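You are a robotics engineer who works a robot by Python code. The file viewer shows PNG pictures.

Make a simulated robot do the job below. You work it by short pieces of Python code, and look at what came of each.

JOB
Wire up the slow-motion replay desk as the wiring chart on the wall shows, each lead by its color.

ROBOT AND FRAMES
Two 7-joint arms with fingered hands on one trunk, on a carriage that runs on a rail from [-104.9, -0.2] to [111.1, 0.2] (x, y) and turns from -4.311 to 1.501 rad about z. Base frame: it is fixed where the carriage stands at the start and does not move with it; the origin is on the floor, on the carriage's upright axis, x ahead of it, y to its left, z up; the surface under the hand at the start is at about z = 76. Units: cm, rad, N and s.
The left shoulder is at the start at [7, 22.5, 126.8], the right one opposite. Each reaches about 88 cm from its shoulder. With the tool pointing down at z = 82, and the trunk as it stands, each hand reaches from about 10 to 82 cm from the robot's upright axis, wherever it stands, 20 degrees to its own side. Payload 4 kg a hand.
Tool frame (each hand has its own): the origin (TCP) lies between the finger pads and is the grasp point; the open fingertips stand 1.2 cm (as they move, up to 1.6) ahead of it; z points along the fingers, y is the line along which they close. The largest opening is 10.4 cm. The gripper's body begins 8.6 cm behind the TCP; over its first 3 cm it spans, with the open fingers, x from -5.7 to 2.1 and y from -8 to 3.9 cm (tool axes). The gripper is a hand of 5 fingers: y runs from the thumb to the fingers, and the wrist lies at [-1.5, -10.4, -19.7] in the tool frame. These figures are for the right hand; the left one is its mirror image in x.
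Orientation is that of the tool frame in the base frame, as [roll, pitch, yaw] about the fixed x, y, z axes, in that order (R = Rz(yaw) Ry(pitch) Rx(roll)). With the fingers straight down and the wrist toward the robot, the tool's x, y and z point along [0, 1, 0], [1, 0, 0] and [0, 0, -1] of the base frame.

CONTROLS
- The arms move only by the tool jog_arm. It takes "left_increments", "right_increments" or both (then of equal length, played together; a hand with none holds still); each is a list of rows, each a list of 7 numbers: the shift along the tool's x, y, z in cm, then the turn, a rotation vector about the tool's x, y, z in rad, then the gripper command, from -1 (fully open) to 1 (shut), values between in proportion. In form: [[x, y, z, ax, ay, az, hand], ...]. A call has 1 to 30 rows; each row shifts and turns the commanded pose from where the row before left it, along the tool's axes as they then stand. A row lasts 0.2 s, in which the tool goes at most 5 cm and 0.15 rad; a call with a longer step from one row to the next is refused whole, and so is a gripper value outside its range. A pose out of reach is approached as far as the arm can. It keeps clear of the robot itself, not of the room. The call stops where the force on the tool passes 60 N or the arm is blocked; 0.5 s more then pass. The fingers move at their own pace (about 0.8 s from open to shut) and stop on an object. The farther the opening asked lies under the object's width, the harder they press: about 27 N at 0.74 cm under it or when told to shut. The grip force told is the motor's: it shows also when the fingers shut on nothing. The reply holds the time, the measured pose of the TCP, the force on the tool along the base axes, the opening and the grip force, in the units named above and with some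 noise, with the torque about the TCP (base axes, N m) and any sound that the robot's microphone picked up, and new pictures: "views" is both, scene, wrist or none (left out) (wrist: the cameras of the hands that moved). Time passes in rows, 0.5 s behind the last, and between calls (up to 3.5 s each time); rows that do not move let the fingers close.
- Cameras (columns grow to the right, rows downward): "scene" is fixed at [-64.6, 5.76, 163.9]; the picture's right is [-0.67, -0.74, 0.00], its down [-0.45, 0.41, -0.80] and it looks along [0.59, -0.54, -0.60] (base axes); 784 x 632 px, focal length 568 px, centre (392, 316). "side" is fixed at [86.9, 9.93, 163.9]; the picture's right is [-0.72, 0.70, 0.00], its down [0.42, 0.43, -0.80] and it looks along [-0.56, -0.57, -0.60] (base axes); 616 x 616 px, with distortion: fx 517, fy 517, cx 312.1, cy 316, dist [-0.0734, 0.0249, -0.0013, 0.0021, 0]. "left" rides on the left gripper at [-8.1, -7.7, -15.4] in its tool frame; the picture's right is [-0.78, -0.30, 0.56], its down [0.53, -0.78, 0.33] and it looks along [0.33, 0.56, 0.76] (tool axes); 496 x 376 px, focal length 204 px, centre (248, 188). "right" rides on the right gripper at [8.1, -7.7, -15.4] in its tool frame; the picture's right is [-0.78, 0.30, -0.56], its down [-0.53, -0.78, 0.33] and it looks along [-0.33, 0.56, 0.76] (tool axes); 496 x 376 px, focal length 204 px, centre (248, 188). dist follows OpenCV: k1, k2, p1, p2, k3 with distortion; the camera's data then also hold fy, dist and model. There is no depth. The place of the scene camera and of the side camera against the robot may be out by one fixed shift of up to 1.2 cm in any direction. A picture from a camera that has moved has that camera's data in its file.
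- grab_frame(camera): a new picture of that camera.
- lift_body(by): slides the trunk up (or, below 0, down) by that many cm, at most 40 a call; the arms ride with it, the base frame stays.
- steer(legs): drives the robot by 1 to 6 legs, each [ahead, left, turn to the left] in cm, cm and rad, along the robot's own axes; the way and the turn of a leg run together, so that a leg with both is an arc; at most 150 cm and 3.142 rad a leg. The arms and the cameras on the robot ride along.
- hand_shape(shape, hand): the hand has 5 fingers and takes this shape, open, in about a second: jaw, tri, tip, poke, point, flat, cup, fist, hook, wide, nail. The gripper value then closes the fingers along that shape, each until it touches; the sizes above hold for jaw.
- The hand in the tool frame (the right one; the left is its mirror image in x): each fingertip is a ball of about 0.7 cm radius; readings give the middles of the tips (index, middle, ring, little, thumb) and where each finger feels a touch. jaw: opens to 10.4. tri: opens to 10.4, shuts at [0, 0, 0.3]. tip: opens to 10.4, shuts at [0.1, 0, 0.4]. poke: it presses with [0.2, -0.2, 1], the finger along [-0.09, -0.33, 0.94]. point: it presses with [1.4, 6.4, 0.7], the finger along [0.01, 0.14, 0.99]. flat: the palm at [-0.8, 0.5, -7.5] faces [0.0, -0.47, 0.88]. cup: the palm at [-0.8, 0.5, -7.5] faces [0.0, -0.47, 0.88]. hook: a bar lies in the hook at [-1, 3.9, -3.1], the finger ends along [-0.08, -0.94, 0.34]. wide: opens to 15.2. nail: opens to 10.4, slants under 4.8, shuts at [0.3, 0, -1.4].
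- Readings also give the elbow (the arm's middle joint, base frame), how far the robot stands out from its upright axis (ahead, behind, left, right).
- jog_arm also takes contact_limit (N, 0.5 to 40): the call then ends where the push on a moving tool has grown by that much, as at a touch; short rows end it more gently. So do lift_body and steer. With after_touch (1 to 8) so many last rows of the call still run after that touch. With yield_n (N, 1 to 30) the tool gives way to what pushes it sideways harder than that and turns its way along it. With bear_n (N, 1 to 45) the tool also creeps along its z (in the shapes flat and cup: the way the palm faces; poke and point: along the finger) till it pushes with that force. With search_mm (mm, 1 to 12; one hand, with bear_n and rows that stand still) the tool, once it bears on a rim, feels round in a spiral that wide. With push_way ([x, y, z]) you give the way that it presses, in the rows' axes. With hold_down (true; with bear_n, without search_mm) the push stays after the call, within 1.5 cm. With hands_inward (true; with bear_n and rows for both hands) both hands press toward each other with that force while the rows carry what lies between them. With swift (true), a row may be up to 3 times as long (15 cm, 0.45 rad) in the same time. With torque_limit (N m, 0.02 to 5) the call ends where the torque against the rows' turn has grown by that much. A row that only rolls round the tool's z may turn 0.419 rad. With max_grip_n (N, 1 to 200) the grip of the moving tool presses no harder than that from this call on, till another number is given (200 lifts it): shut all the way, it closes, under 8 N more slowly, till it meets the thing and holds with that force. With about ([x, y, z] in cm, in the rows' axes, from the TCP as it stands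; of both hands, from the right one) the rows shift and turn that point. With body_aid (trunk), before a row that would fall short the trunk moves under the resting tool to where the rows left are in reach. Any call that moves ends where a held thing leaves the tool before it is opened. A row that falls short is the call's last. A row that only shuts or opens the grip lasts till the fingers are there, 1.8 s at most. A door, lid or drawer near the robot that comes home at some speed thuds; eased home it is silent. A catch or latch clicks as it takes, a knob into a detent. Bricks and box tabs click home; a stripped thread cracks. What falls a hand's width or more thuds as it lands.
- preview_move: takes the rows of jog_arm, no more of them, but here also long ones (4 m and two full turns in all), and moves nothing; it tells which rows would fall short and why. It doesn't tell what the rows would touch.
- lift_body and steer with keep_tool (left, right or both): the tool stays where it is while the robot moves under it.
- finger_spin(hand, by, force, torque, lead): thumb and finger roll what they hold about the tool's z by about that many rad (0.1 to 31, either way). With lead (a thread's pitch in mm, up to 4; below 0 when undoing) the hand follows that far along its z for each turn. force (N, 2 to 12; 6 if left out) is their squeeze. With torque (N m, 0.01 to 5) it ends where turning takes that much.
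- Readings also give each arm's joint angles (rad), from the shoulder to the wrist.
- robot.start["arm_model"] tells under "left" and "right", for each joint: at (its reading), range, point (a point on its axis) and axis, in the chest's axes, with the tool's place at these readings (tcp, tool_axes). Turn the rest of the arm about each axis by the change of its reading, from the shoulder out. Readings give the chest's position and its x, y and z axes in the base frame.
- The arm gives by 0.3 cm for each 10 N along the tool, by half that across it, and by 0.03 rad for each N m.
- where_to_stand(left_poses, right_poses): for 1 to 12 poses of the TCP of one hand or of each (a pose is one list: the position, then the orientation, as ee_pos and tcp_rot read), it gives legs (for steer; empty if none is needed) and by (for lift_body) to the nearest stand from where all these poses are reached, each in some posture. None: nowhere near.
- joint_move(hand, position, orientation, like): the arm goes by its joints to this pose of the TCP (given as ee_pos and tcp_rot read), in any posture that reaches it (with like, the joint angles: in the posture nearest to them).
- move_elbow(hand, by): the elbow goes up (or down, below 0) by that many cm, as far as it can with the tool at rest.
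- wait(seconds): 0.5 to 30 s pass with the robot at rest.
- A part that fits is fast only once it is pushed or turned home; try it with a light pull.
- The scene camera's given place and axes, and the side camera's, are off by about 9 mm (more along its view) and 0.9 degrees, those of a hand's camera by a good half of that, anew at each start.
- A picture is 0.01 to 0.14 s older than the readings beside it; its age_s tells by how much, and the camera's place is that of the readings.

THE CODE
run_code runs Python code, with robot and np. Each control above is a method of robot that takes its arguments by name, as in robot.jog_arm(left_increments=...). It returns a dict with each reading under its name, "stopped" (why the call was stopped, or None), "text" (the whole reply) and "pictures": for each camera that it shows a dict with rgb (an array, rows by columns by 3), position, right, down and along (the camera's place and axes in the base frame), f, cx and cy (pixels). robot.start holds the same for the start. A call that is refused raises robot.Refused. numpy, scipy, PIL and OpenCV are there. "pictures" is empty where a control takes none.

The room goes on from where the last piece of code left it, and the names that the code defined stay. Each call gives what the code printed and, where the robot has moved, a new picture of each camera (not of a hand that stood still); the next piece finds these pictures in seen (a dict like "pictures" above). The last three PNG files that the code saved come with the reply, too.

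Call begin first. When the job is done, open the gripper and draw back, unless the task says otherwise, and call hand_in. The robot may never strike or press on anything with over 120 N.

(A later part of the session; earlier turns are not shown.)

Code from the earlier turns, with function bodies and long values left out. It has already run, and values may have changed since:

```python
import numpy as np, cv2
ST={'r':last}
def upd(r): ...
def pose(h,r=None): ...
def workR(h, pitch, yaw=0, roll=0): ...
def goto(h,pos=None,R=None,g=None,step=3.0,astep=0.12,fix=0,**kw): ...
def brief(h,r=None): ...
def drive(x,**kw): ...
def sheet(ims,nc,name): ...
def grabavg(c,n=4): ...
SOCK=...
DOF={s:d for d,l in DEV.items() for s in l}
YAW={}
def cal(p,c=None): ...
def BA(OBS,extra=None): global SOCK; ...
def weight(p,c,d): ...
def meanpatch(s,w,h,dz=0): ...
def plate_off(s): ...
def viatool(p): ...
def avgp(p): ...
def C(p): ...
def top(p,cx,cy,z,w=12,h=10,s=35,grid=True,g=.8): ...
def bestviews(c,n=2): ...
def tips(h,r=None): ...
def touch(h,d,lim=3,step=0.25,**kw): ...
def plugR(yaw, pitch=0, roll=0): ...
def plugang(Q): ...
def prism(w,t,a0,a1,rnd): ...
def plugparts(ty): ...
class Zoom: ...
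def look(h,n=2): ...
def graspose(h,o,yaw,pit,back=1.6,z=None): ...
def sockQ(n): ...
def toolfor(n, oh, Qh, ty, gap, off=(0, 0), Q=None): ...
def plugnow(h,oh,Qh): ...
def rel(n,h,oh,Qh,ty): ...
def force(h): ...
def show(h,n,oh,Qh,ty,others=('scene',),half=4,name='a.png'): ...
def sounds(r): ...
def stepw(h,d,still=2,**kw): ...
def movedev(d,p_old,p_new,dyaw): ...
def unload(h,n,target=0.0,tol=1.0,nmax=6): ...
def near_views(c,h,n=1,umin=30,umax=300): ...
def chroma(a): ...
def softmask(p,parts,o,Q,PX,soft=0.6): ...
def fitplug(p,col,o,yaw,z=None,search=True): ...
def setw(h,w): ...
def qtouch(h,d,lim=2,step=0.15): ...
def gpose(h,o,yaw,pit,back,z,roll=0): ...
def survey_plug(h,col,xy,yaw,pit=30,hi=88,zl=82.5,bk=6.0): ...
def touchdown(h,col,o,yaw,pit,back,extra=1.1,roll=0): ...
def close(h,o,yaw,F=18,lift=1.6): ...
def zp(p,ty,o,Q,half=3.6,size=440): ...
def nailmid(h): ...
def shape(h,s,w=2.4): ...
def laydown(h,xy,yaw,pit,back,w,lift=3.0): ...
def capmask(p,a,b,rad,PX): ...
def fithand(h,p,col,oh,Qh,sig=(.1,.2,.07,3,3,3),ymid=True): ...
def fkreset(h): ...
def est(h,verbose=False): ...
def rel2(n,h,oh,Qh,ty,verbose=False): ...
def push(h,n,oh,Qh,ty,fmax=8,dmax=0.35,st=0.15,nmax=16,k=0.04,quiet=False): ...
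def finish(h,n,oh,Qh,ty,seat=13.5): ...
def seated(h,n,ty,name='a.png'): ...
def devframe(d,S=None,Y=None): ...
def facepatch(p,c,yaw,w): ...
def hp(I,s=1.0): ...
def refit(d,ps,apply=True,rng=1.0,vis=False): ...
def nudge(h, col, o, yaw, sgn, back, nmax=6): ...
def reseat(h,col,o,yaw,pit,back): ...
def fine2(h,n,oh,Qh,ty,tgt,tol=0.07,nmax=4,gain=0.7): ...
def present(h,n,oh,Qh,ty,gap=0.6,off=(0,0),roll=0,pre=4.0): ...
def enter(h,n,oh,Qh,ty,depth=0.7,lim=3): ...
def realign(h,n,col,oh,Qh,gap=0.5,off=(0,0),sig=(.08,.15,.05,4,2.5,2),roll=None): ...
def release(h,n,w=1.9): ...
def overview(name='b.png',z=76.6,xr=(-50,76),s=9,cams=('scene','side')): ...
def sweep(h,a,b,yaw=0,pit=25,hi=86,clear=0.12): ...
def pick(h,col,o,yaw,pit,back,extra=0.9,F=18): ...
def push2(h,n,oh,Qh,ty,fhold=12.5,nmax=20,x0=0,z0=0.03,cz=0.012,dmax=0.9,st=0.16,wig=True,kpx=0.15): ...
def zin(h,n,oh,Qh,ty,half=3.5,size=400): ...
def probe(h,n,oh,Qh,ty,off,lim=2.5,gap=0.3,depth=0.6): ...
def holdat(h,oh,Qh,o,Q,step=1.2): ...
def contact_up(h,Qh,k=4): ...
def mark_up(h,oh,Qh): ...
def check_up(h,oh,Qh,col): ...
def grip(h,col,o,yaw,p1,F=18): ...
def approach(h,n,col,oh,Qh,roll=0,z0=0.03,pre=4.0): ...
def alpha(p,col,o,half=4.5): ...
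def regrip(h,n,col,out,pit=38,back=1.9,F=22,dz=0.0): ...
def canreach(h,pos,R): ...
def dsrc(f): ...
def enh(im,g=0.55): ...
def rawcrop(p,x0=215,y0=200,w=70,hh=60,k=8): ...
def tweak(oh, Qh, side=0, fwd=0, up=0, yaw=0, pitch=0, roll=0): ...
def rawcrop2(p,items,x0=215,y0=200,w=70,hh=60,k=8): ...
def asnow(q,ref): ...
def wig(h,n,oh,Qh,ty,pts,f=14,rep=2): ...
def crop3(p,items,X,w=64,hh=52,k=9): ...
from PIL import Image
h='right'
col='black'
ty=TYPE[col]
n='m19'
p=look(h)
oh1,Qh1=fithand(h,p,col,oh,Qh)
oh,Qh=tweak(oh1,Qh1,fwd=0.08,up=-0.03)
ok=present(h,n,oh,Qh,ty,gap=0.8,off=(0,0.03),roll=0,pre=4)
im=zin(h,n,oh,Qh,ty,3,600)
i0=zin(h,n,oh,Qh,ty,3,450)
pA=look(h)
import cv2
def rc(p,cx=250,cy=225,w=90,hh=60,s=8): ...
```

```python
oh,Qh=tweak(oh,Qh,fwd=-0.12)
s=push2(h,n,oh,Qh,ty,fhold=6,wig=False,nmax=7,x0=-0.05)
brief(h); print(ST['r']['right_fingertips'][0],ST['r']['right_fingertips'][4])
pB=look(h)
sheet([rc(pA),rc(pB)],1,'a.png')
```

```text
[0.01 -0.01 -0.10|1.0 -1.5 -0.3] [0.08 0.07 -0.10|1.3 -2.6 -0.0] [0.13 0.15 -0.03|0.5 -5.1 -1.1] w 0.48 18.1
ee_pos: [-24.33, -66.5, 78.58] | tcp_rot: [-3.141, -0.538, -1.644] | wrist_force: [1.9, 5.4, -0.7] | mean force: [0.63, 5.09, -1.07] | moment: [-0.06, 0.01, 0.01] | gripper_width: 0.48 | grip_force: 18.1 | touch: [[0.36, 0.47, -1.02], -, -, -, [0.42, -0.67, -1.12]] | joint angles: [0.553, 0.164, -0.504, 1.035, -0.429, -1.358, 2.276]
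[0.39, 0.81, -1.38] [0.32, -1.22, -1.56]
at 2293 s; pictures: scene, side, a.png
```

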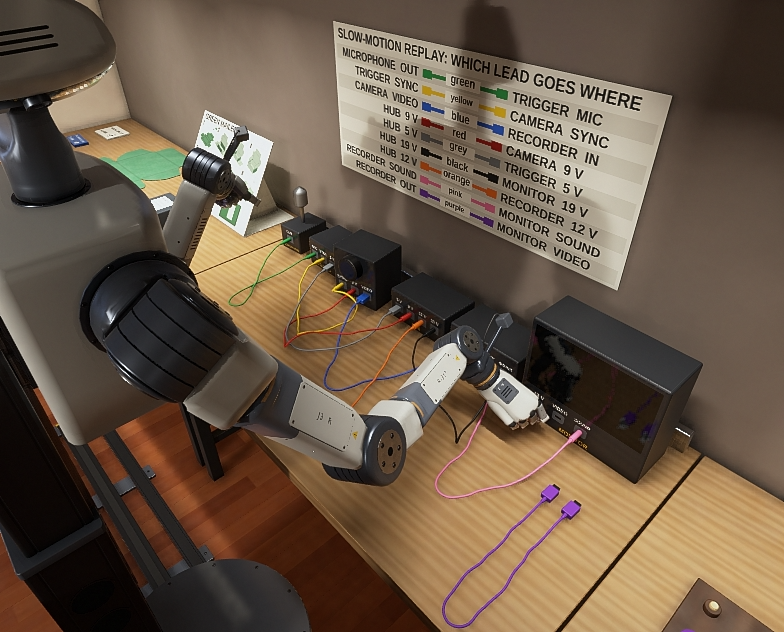

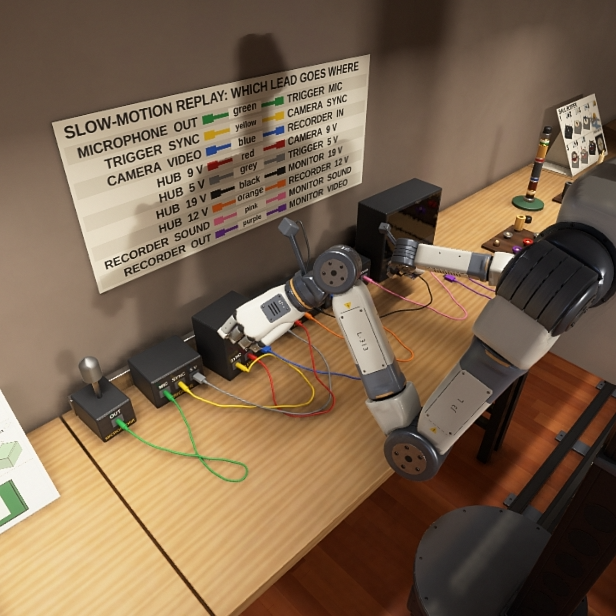

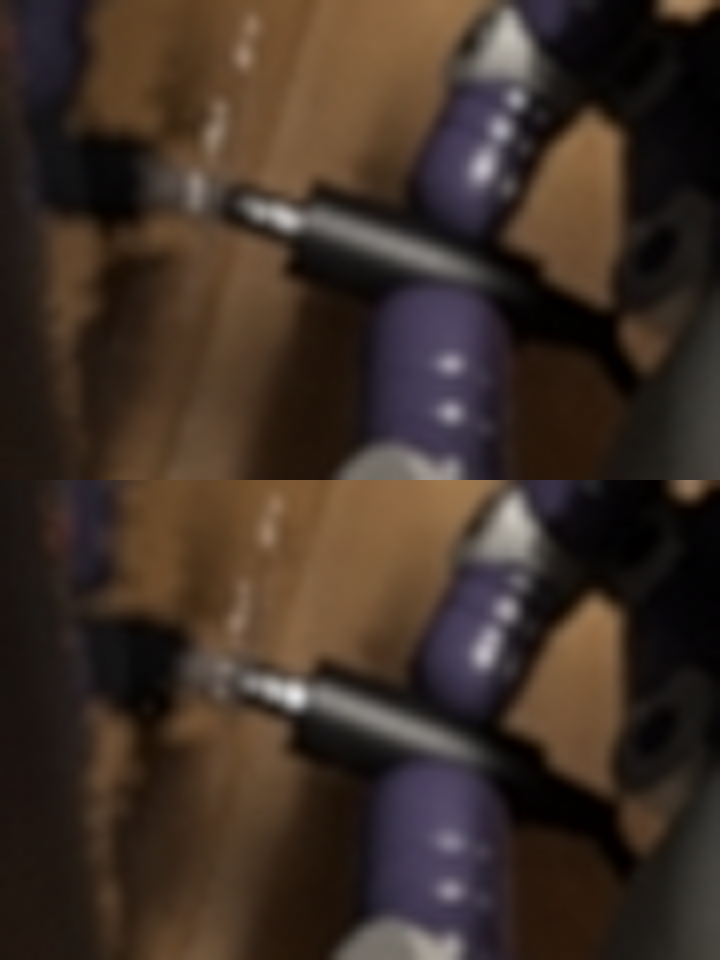

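```python
Qs=sockQ(n)
stepw(h,-Qs[:,1]*0.5,3)
p0,R0=pose(h); goto(h,p0-Qs[:,1]*3.5,R0,step=0.7)
upd(robot.wait(seconds=0.5)); brief(h); print(ST['r']['right_fingertips'][0],ST['r']['right_fingertips'][4])
pC=look(h,4)
oh2,Qh2=fithand(h,pC,col,oh,Qh)
sheet([rc(p),rc(pC)],1,'a.png')
sheet([zp(pC,ty,*plugnow(h,oh,Qh),size=450),zp(pC,ty,*plugnow(h,oh2,Qh2),size=450)],2,'b.png')
print(dsrc(check_up)); print(dsrc(mark_up))
```

```text
ee_pos: [-24.23, -62.76, 78.8] | tcp_rot: [-3.139, -0.54, -1.645] | wrist_force: [1.1, -0.4, -0.3] | mean force: [0.13, -0.47, -0.24] | moment: [-0.01, 0.0, 0.05] | gripper_width: 0.49 | grip_force: 7.7 | touch: [[0.38, 0.37, -1.09], -, -, -, [0.13, -0.67, -1.35]] | joint angles: [0.428, 0.209, -0.49, 1.243, -0.438, -1.435, 2.258]
[0.39, 0.93, -1.26] [0.28, -1.33, -1.51]
inhand d(side,fwd,up,yaw,pitch,roll) [ 0.03 -0.   -0.02 -4.63  1.41 -0.16] tip shift [-0.18 -0.01  0.04]
PT TYPE col [] [] 'rnd' [] if oh ret UP0 h [] =>('c0', 'Q0'); =>a0; contact_up + NULL h, Q0 () c0 - =>('d', 'oh'); Qh None None 1 [] 1.7 * - Q0 None None 2 [] @ a0 - =>m; print + NULL 'height in pinch: touch' round + NULL d 2 () 'model' round + NULL m 2 () () abs + NULL d, m - () 0.12 bool(>) if oh, Q0 None None 2 [] d, m - * 0.8 * + ret oh ret
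contact_up + NULL h, Qh () Qh copy + NULL|self () oh, Qh None None 1 [] 1.7 * - Qh None None 2 [] @ UP0 h =>None; print + NULL 'up0' round + NULL UP0 h [] 0 [] 2 () round + NULL UP0 h [] 2 [] 2 () () ret
at 2296 s; pictures: scene, right, side, a.png, b.png
```

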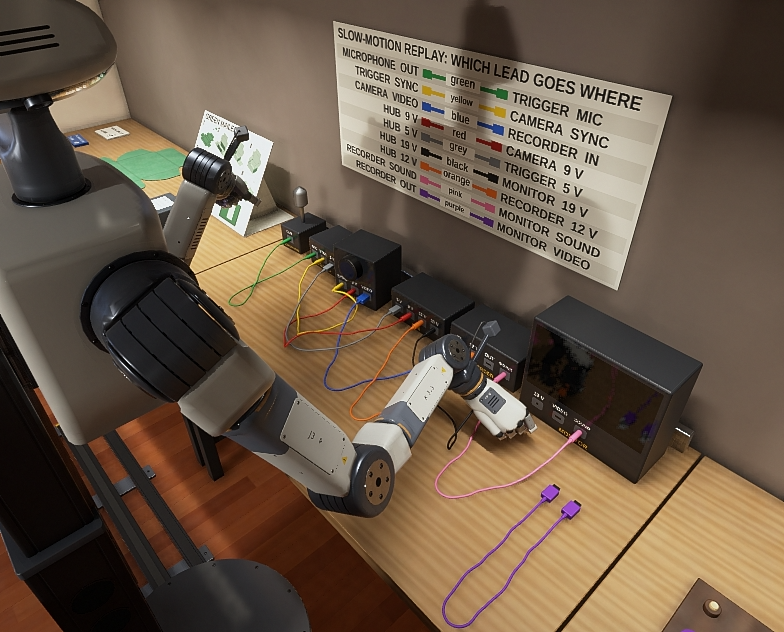

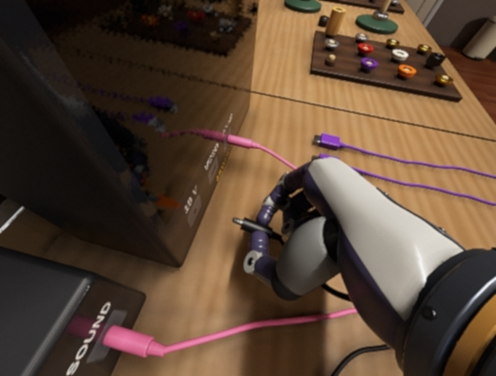

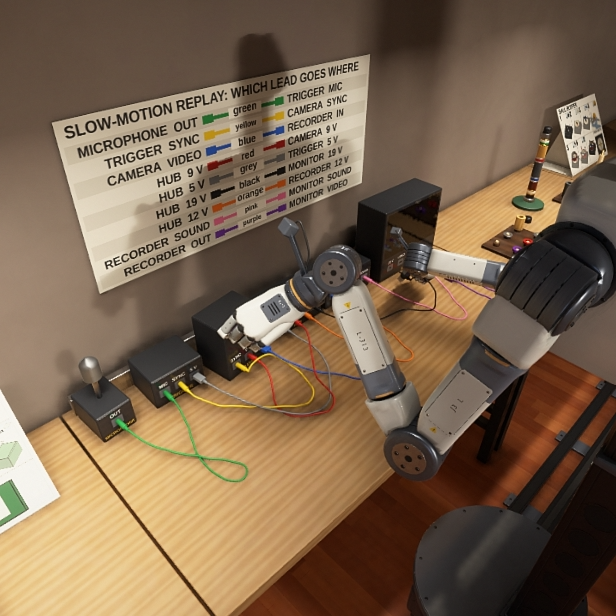

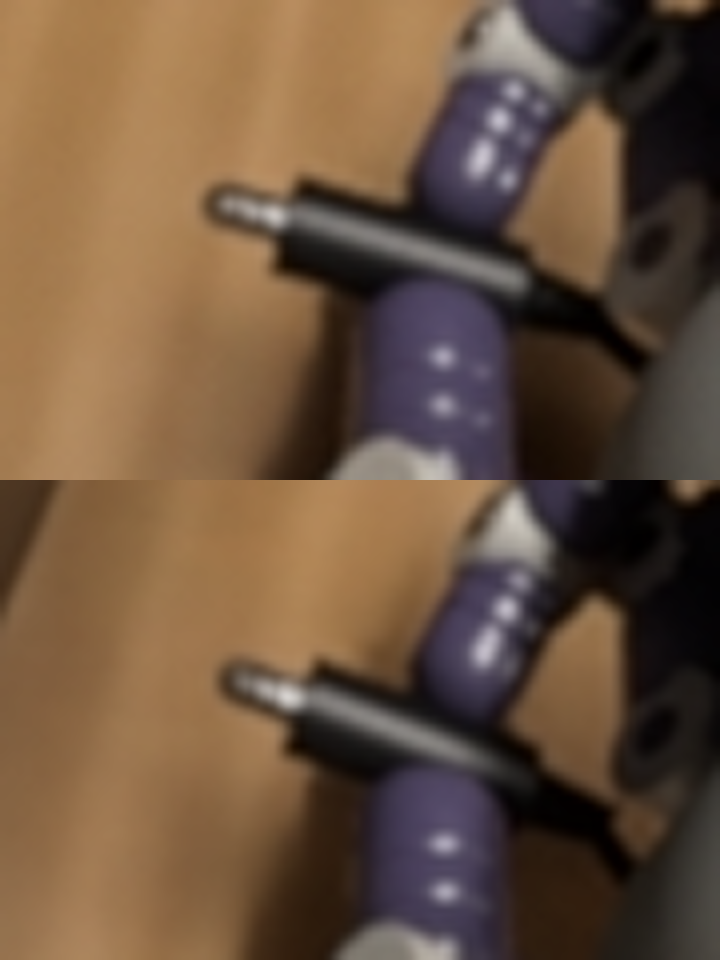

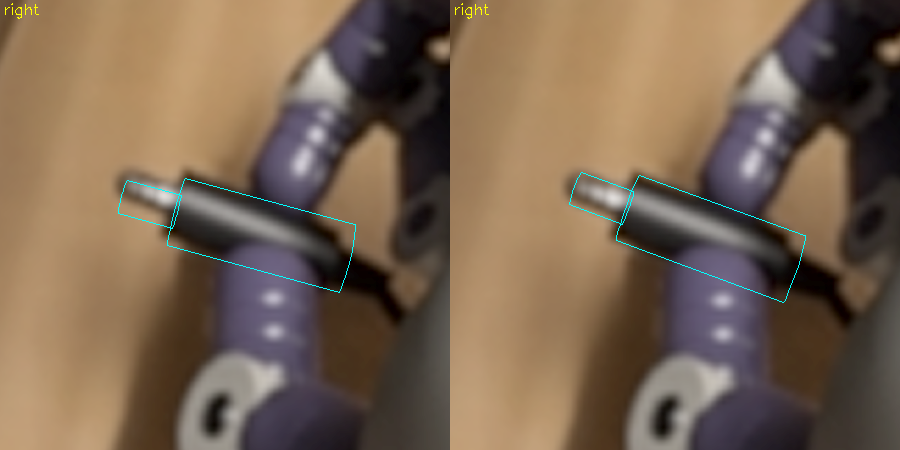

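```python
p0,R0=pose(h)
goto(h,(-23.6,-57.5,79.5),workR(h,30,-3),step=0.8,astep=0.05)
pD=look(h,4)
print(dsrc(Zoom.sock)); print(dsrc(refit)); print(dsrc(reseat))
def zs(p,n,half=3,size=450):
    z=Zoom(p,SOCK[n],half,size); z.im=enh(z.im) if False else z.im
    return z
ims=[]
for q in (p,pD):
    for nn in ('m19','mvid'):
        z=Zoom(q,SOCK[nn],2.5,400)
        try: z=z.sock(nn)
        except Exception as e: print(e)
        ims.append(enh(z.im))
sheet(ims,2,'a.png')
```

```text
face + NULL DOF n [] () =>('ex', 'ey'); SOCK n [] =>('c', 's'); hull + NULL|self np array + NULL|self (-1, 1) a b for =>a; (-1, 1) for =>('b', 'c'); a 1.4 * ex * + b 1.2 * ey * + =>b; =>a; () col () s dot + NULL|self c, col () ret =>b; =>a;
FT d [] =>T; =>w; devframe + NULL d () =>c; =>yw; np ones + NULL|self T shape bool () =>M; face + NULL d () 0 [] =>ex; hp + NULL T 1.3 () =>Th; DEV d [] for =>s; s FULL if int + NULL T shape 1 [] 2 / SOCK s [] c - ex @ FS * + () =>u; False M int + NULL 2.2 FS * () None max + NULL 0 u int + NULL 2 FS * () - () u int + NULL 2 FS * () + =>None; M Th c w yw <code object sc at 0x562abe287400, file "<string>", line 20> =>sc; ps sc <code object cost at 0x7feb0f1e0290, file "<string>", line 22> =>cost; np arange + NULL|self -0.6 0.61 0.3 () min + NULL 1 rng () * a b y for =>a; np arange + NULL|self rng neg 0.41 0.2 () for =>('b', 'rng'); 1 bool(<=) if (0,) (-0.9, -0.6, -0.3, 0, 0.3, 0.6) for =>y; np array + NULL|self a, b y () =>g; =>b; =>a; =>y; min + NULL g, cost ('key',) () =>x0; minimize + NULL cost, x0 'Nelder-Mead' dict + NULL 0.004 1e-05 x0 np vstack + NULL|self np zeros + NULL|self 3 () np eye + NULL|self 3 () 0.12 * () + ('xatol', 'fatol', 'initial_simplex') () ('method', 'options') () x =>x; print + NULL 'refit' d 'dx,dy' x None 2 'dyaw' round + NULL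 x 2 [] 10 * 2 () 'ncc' ps p for =>p; round + NULL sc x p () 2 () =>p; () apply if movedev + NULL d c None 2 c None 2 x None 2 + x 2 [] 10 * () x ret =>y; =>b; =>a; =>p;
gpose + NULL h, o yaw, pit back 77.5 () =>('t', 'R'); goto + NULL h, t R 0.4 0.05 ('step', 'astep') () fine + NULL h, t R 3 ('n',) () qtouch + NULL h (0, 0, -1.2) () =>r; tips + NULL h () 0 4 [] =>tp; print + NULL 'touch' bool + NULL r 'stopped' [] () r get + NULL|self h '_touch' + () 'tips rel' tp, o - plugR + NULL yaw () @ round + NULL|self 2 () tolist + NULL|self () 'z' tp None None 2 [] round + NULL|self 2 () () look + NULL h () ret
at 2298 s; pictures: scene, right, side, a.png
```

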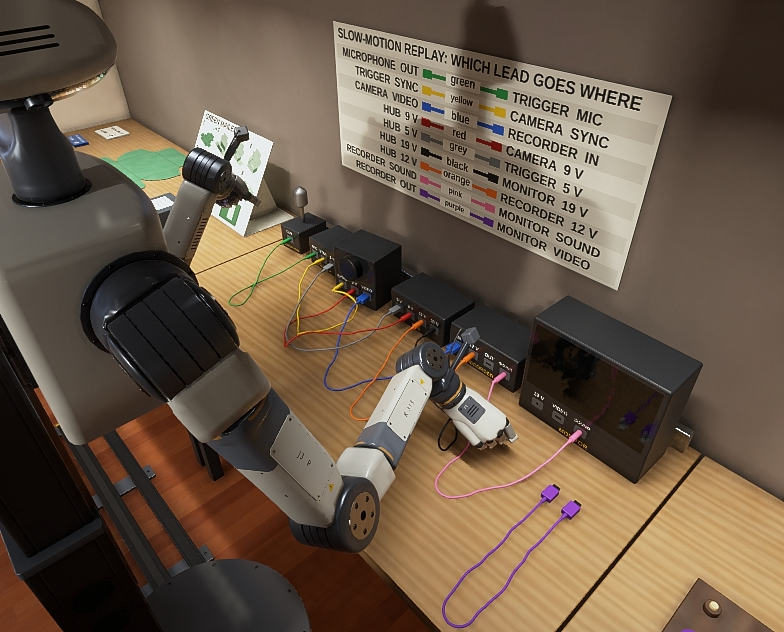

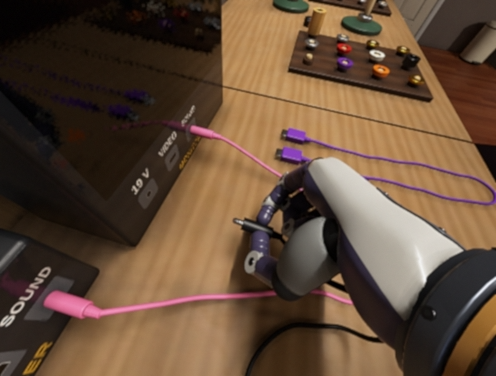

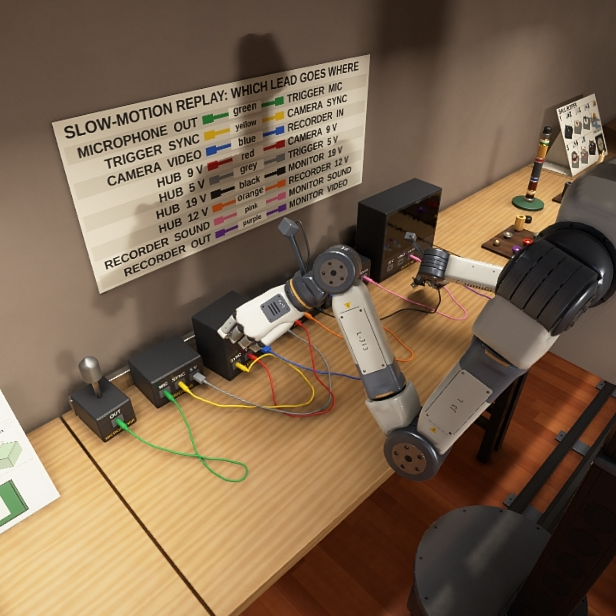

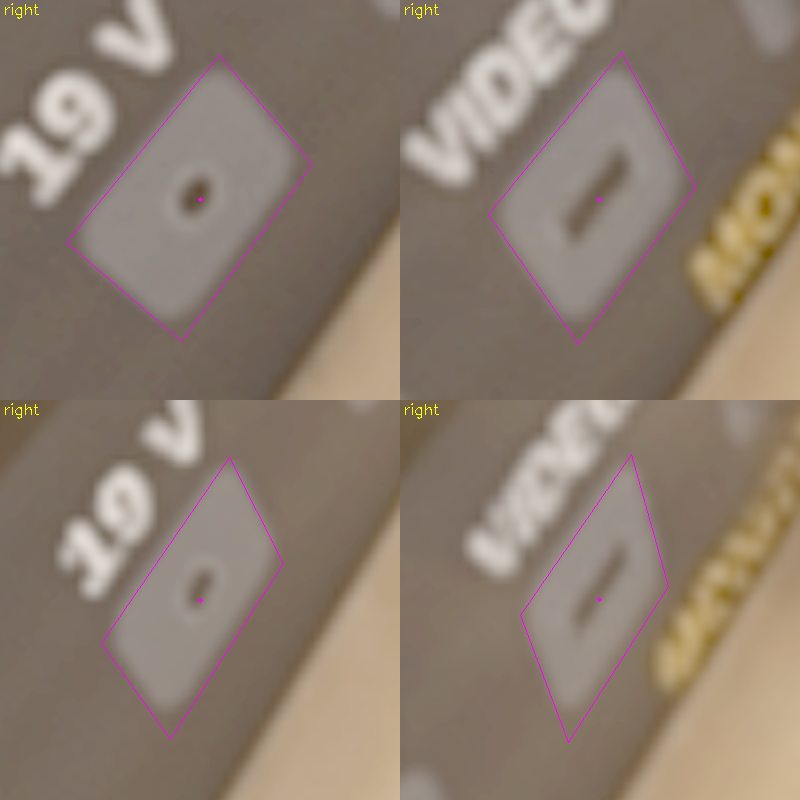

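```python
goto(h,(-23.8,-58.5,77.3),workR(h,28,-3),step=0.6,astep=0.05)
r=qtouch(h,(0,0,-2.4),2.5,0.12); brief(h); print(tips(h)[[0,4]])
oo,Qq=plugnow(h,oh2,Qh2); print(oo,plugang(Qq))
setw(h,2.0)
p0,R0=pose(h)
goto(h,p0+(0,0,2.2),R0,step=0.5)
goto(h,p0+(0,3,5),R0,step=1.0)
pE=look(h,3)
o,yaw,s=fitplug(pE,col,np.array([oo[0],oo[1],76.55]),-5); print(o,yaw,s)
sheet([zp(pE,ty,o,plugR(yaw),size=450)],1,'a.png')
```

```text
ee_pos: [-23.79, -58.45, 75.54] | tcp_rot: [3.137, -0.482, -1.622] | wrist_force: [-0.3, -0.3, 0.4] | moment: [-0.01, 0.01, -0.02] | gripper_width: 0.5 | grip_force: 9.7 | touch: [[0.47, 0.37, -1.11], -, -, -, [0.5, -0.7, -1.14]] | joint angles: [0.328, 0.227, -0.503, 1.307, -0.44, -1.45, 2.257] | stopped in row 18 (right hand): the force on the tool changed by as much as was asked; the commanded pose now lies on the row's line, as far along as the tool got
[[-24.68 -58.21  76.93]
 [-22.65 -57.94  77.03]]
[-23.65 -59.7   76.56] [-4.73 -1.69 -0.56]
[-21.65 -56.6   76.5 ] -12.024033034008013 0.9744495669013741
at 2309 s; pictures: scene, right, side, a.png
```

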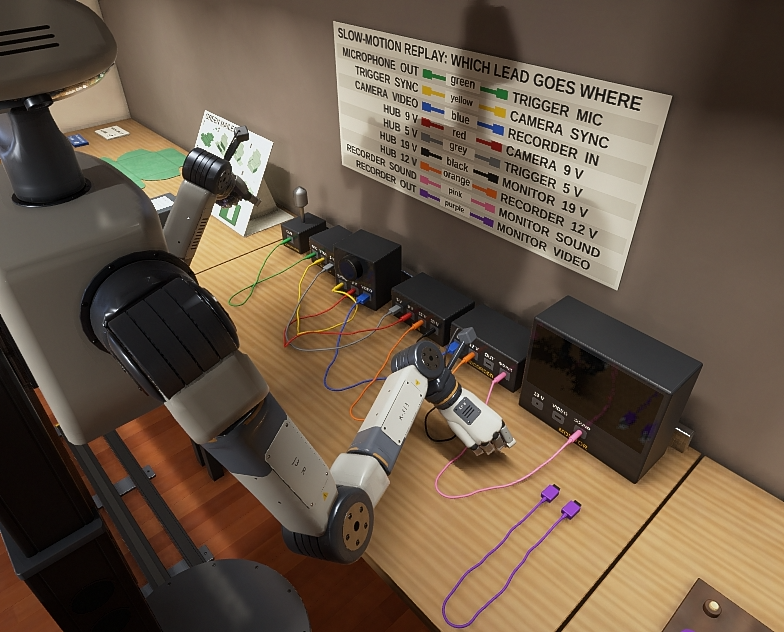

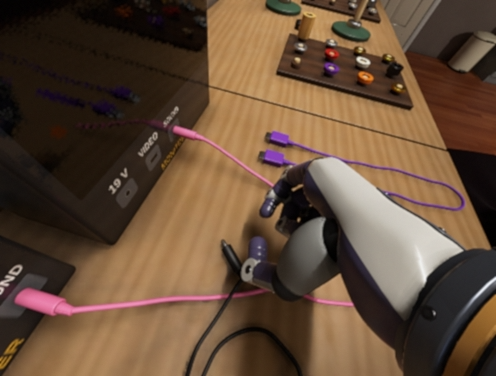

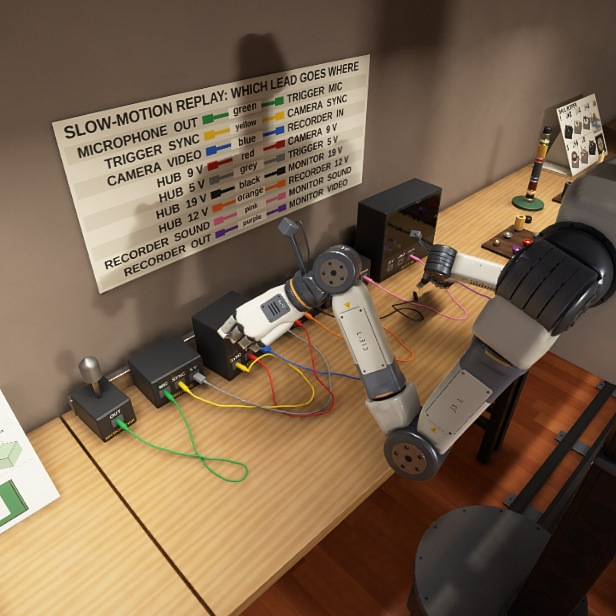

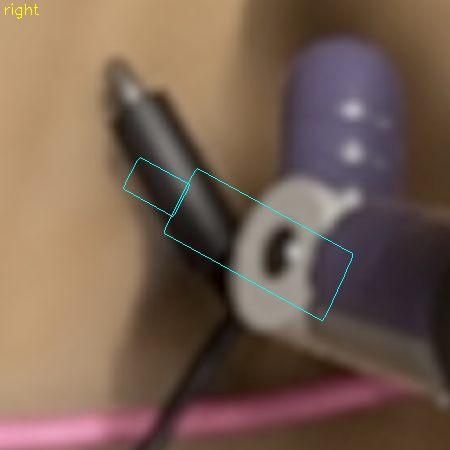

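```python
p0,R0=pose(h)
goto(h,(p0[0]+3,-45,88),workR(h,30,0),step=1.5)
pF=look(h,3)
Image.fromarray(top(pF,-18,-55,76.3,w=30,h=24,s=28)).save('a.png')
ps=cal(grabavg('side'))
Image.fromarray(top(ps,-14,-55,76.3,w=36,h=28,s=22)).save('b.png')
```

```text
at 2311 s; pictures: scene, right, side, a.png, b.png
```

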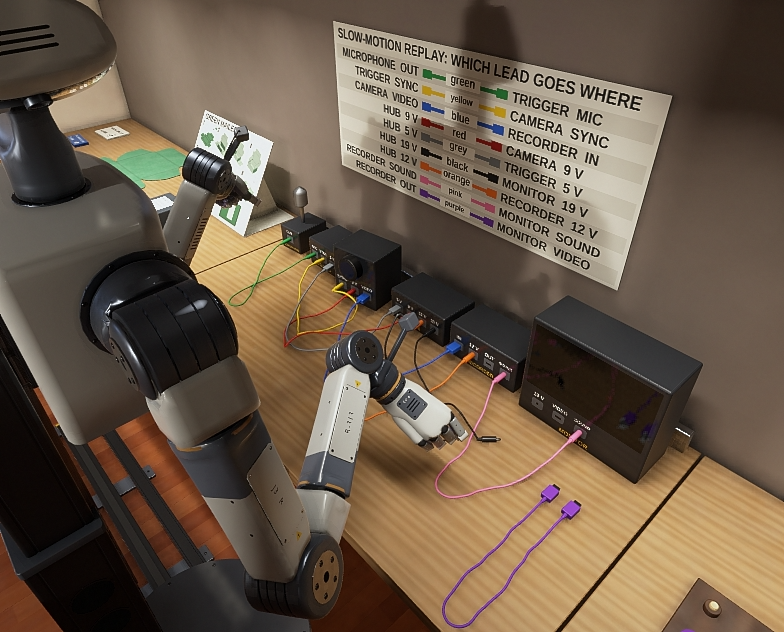

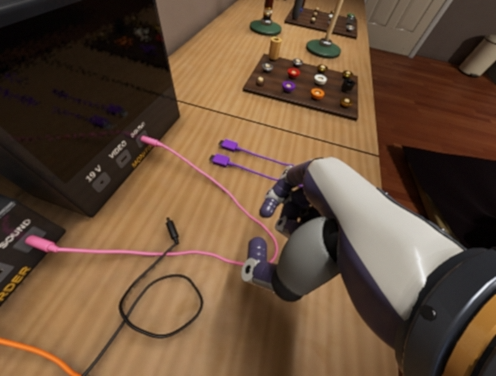

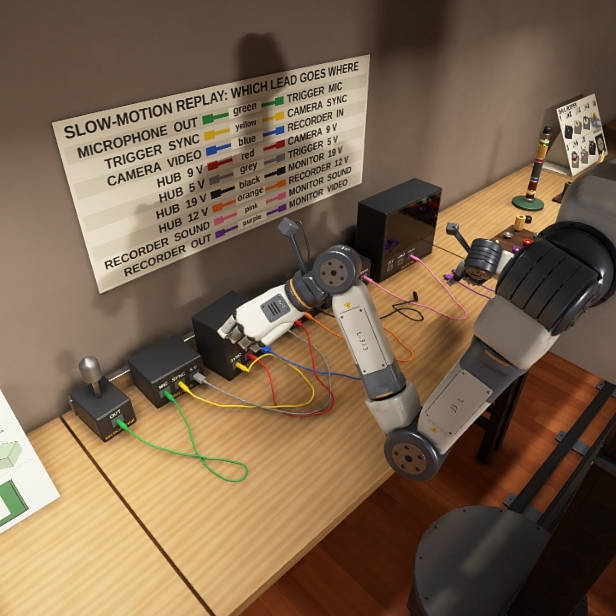

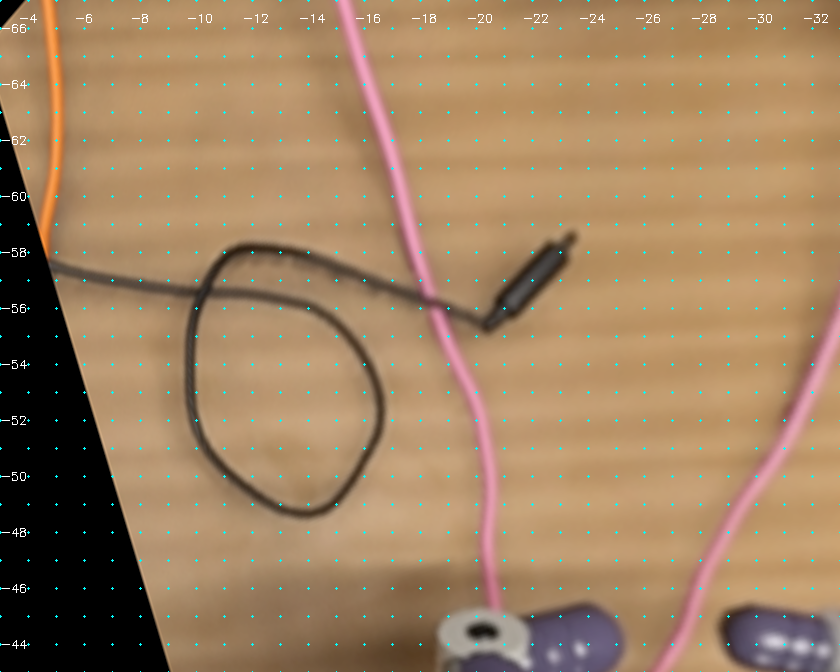

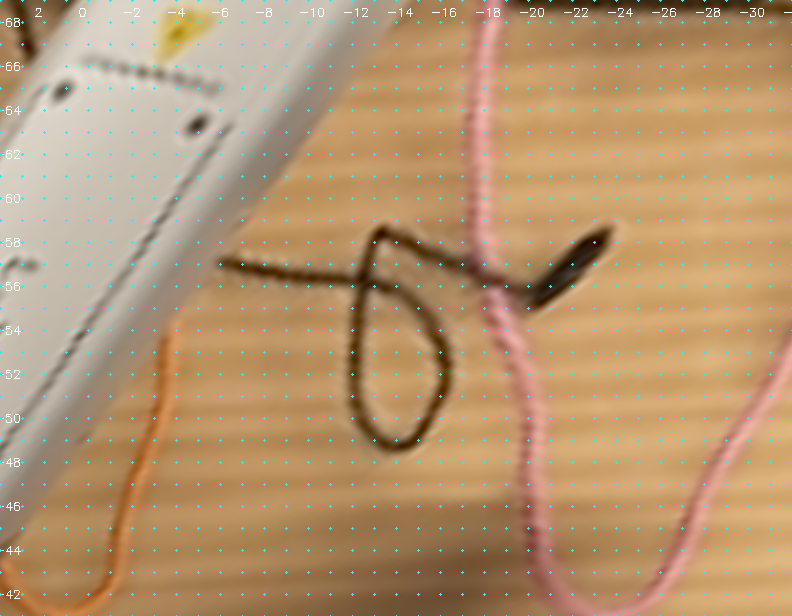

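```python
p,o,yaw,s=survey_plug(h,col,(-22.9,-58.1),-44,pit=28,hi=86)
print(ST['r']['right_joint angles'])
sheet([zp(p,ty,o,plugR(yaw),size=450)],1,'a.png')
```

```text
goto off by 1.24 0.094
fit [-22.74 -57.95  76.5 ] -44.3 0.87
[0.445, -0.094, -0.312, 1.187, -0.688, -1.984, 2.632]
at 2315 s; pictures: scene, right, side, a.png
```

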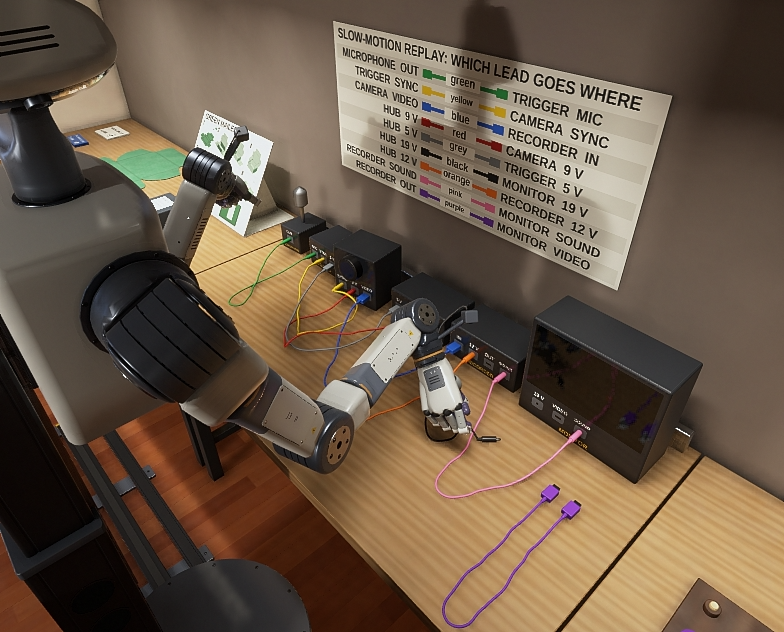

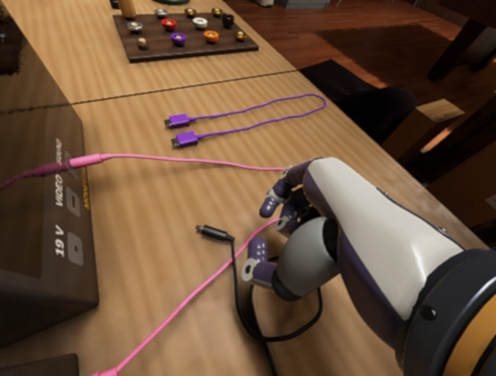

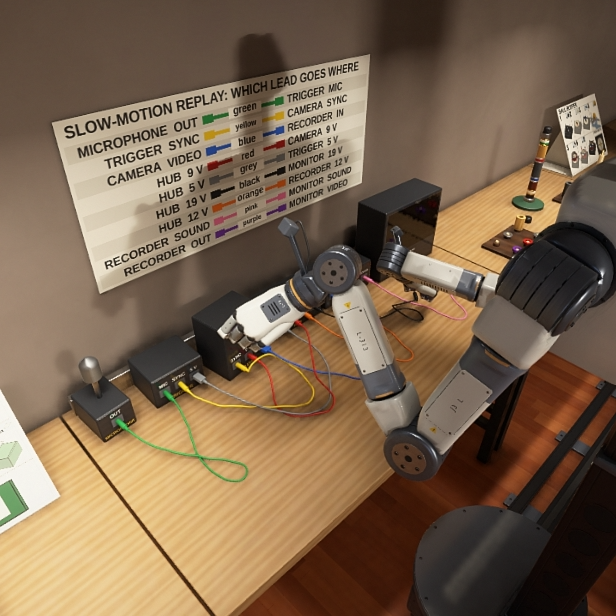

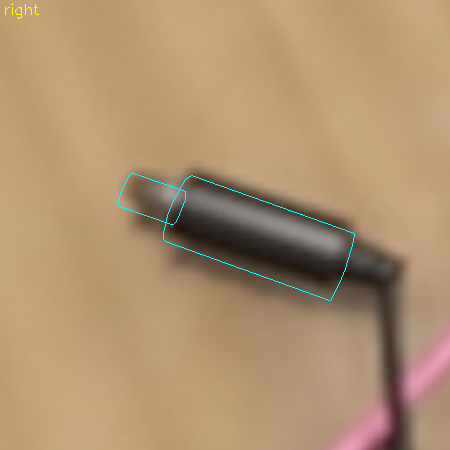

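```python
p0,R0=pose(h); goto(h,p0+(0,0,2),R0)
drive(11.5)
p,o,yaw,s=survey_plug(h,col,o[:2],yaw,pit=28,hi=85)
res=pick(h,col,o,yaw,28,1.6)
print(res)
if res is not None:
    oh,Qh=res
```

```text
fit [-22.77 -57.93  76.5 ] -44.2 0.89
touch True [None, None, None, None, [-0.24, -1.96, -0.75]] tips rel [[-1.78, -1.51, 0.39], [1.72, -1.64, 0.52]] z [76.89 77.02] q [0.532, -0.019, -0.145, 0.887, -0.688, -1.688, 2.641]
shut w 1.0 5.0 [[0.12, 0.76, -1.13], None, None, None, [0.2, -0.67, -1.51]]
held w 0.44 8.2 [[0.31, 0.43, -1.22], None, None, None, [0.24, -0.77, -1.33]] [0.38, 0.77, -1.32] [0.24, -1.28, -1.52]
inhand d(side,fwd,up,yaw,pitch,roll) [ 0.01 -0.22  0.02  6.69 -3.72 -0.42] tip shift [ 0.31 -0.25 -0.15]
up0 1.08 0.96
(array([ 1.16, -0.38, -0.41]), array([[-0.11,  0.84,  0.53],
       [-0.99, -0.12, -0.01],
       [-0.06,  0.53, -0.85]]))
at 2336 s; pictures: scene, right, left, side, c.png
```

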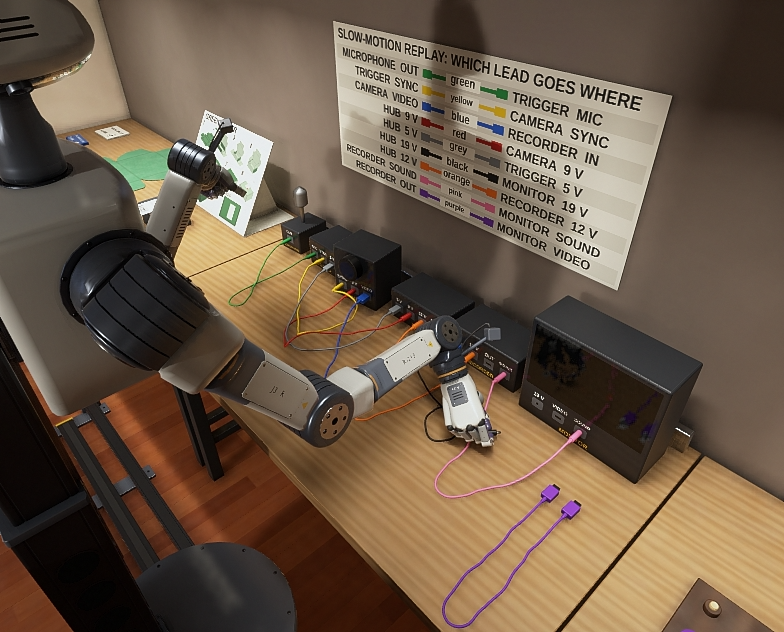

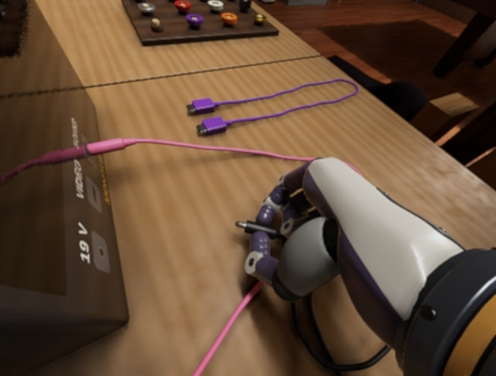

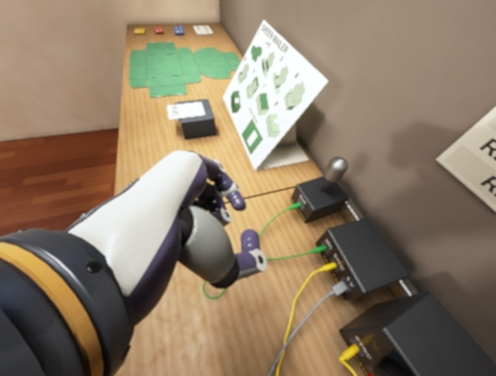

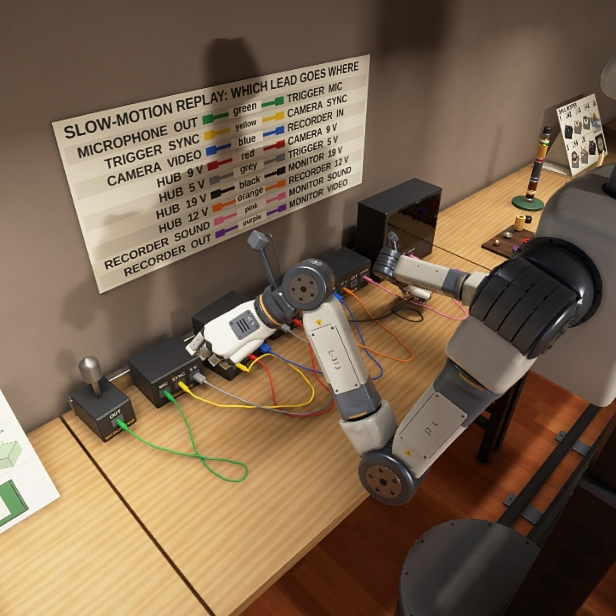

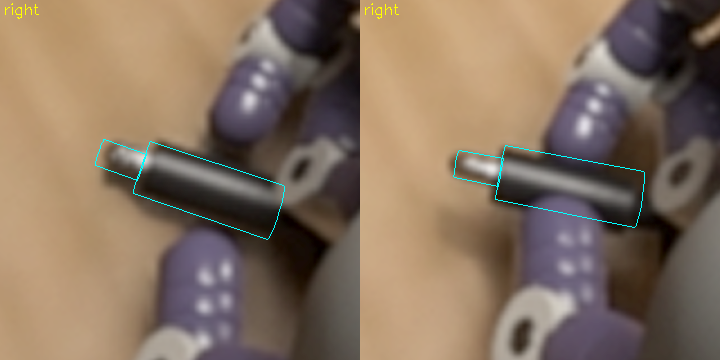

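```python
pG=look(h,3)
ohA,QhA=oh.copy(),Qh.copy()
p0,R0=pose(h)
goto(h,(p0[0],p0[1],79.3),R0,step=0.7)
Q=plugR(YAW[DOF[n]],0,0)
t,R=toolfor(n,oh,Qh,ty,7,(0,0.3),Q)
r=goto(h,t,R,step=0.8,astep=0.05); 
upd(robot.wait(seconds=0.5)); brief(h); print(ST['r']['right_fingertips'][0],ST['r']['right_fingertips'][4])
pH=look(h,4)
oh1,Qh1=fithand(h,pH,col,oh,Qh,sig=(0.1,0.2,0.05,5,1.5,3))
oo,Qq=plugnow(h,oh1,Qh1); print(oo,plugang(Qq))
sheet([rc(pG),rc(pH)],1,'a.png')
sheet([zp(pH,ty,*plugnow(h,oh,Qh),size=450),zp(pH,ty,oo,Qq,size=450)],2,'b.png')
```

```text
ee_pos: [-24.35, -60.05, 79.15] | tcp_rot: [-3.132, -0.562, -1.709] | wrist_force: [-0.8, 0.2, -0.4] | mean force: [0.23, 0.01, -0.22] | moment: [0.0, 0.01, -0.01] | gripper_width: 0.45 | grip_force: 8.4 | touch: [[0.25, 0.41, -1.2], -, -, -, [0.28, -0.72, -1.29]] | joint angles: [0.314, 0.272, -0.342, 1.367, -0.454, -1.41, 2.211]
[0.23, 0.77, -1.32] [0.24, -1.28, -1.52]
inhand d(side,fwd,up,yaw,pitch,roll) [ 0.09  0.04 -0.02 -3.66 -0.02 -0.14] tip shift [-0.07  0.04 -0.02]
[-24.09 -60.89  80.1 ] [-4.37  0.19 -0.26]
at 2342 s; pictures: scene, right, side, a.png, b.png
```

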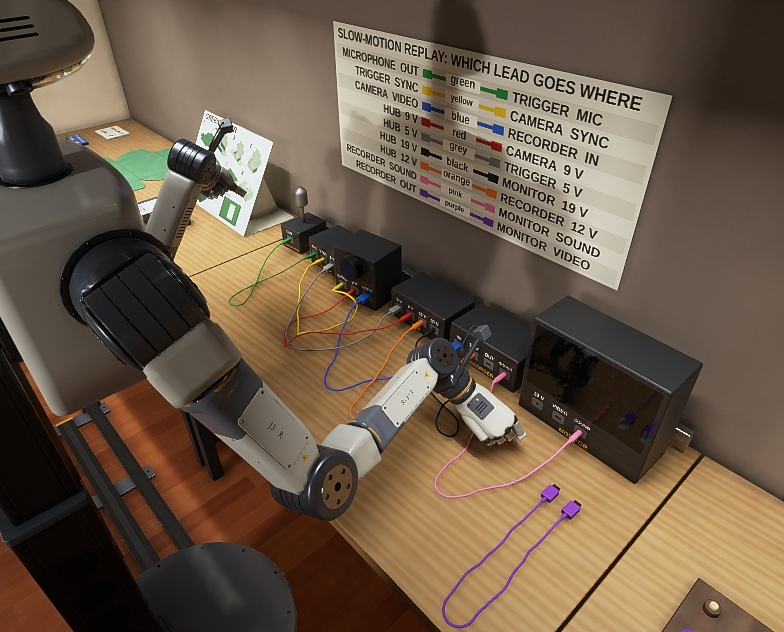

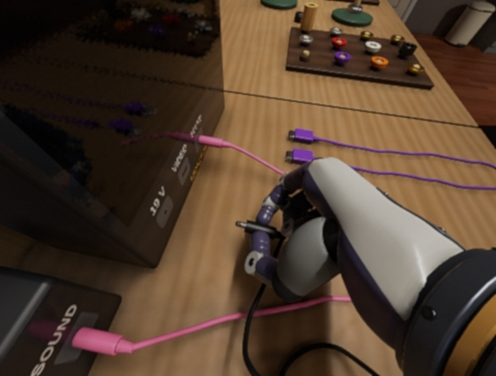

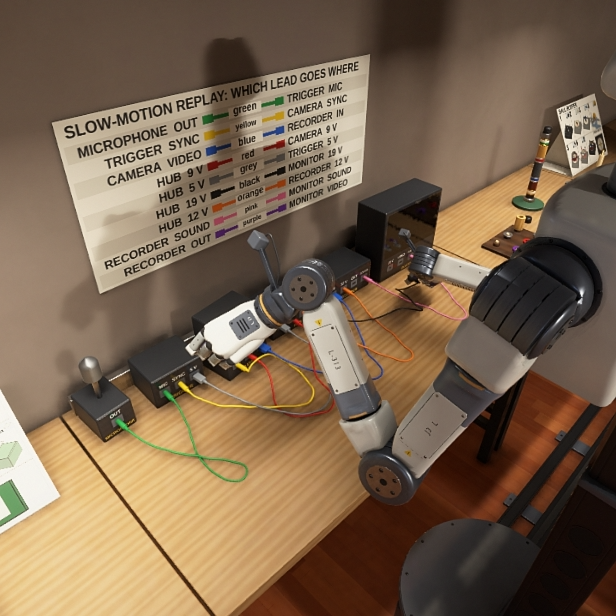

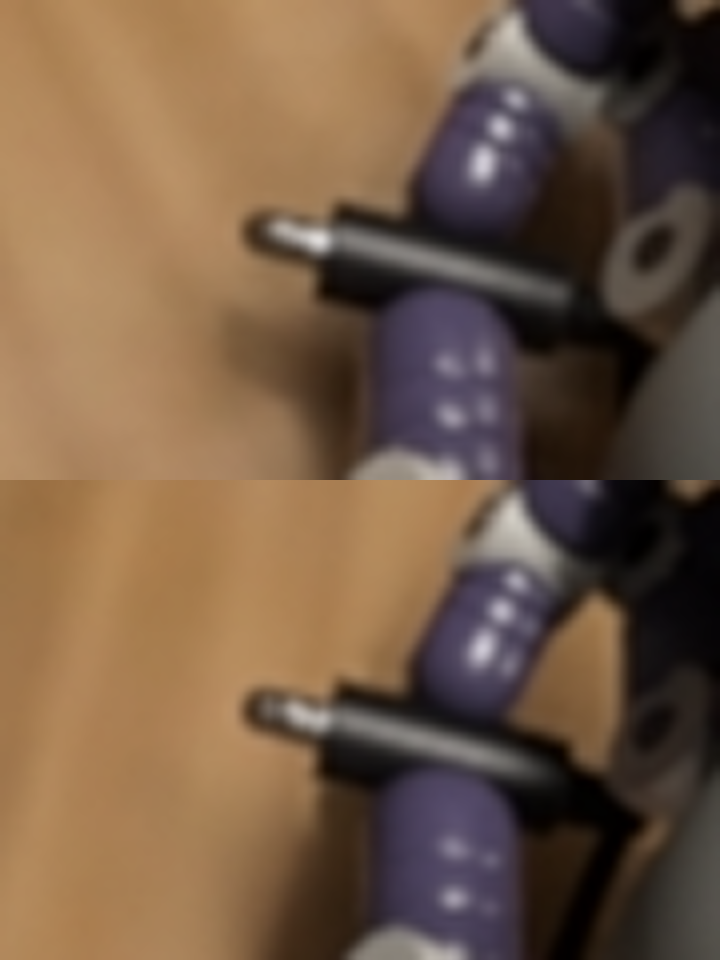

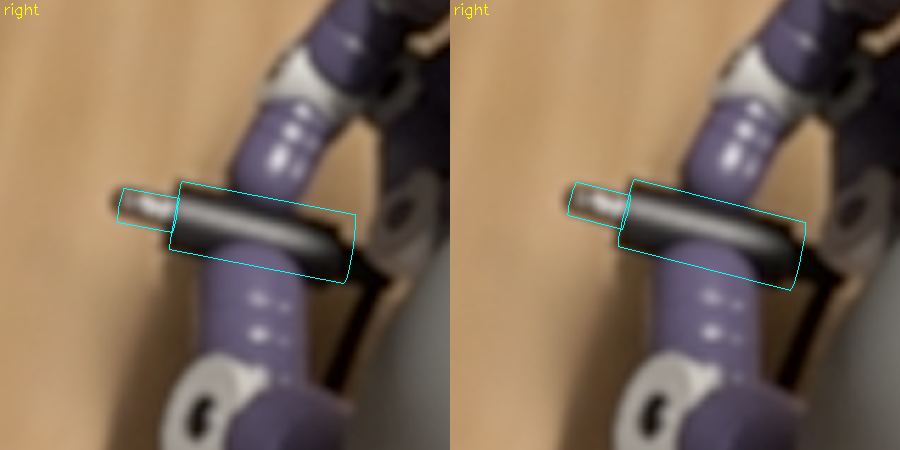

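```python
print(sockQ(n))
oh,Qh=tweak(oh1,Qh1,fwd=0.08)
ok=present(h,n,oh,Qh,ty,gap=0.8,off=(0,0.15),roll=0,pre=3)
pI=look(h,3)
e,F=probe(h,n,oh,Qh,ty,(0,0.15),lim=2.0,gap=0.45)
brief(h)
pJ=look(h,3)
sheet([rc(pI),rc(pJ)],1,'a.png')
```

```text
[[ 1.   -0.02  0.  ]
 [-0.02 -1.    0.  ]
 [ 0.    0.    1.  ]]
presented [-0.02 -0.76  0.21] [-1.02 -0.03 -0.1 ] q [0.485, 0.23, -0.349, 1.107, -0.438, -1.271, 2.169] [[0.28, 0.4, -1.19], None, None, None, [0.31, -0.7, -1.3]]
probe (0, 0.15) from [ 0.   -0.54  0.1 ] to [0.04 0.01 0.15] F [ 0.26 -1.34 -0.87] True []
ee_pos: [-24.41, -66.92, 78.91] | tcp_rot: [-3.13, -0.557, -1.652] | wrist_force: [0.5, 1.3, -0.7] | mean force: [0.29, 1.33, -0.87] | moment: [0.01, 0.01, 0.02] | gripper_width: 0.54 | grip_force: 7.6 | touch: [[0.25, 0.35, -1.19], -, -, -, [0.25, -0.67, -1.24]] | joint angles: [0.51, 0.22, -0.349, 1.061, -0.443, -1.251, 2.175]
at 2350 s; pictures: scene, right, side, a.png
```

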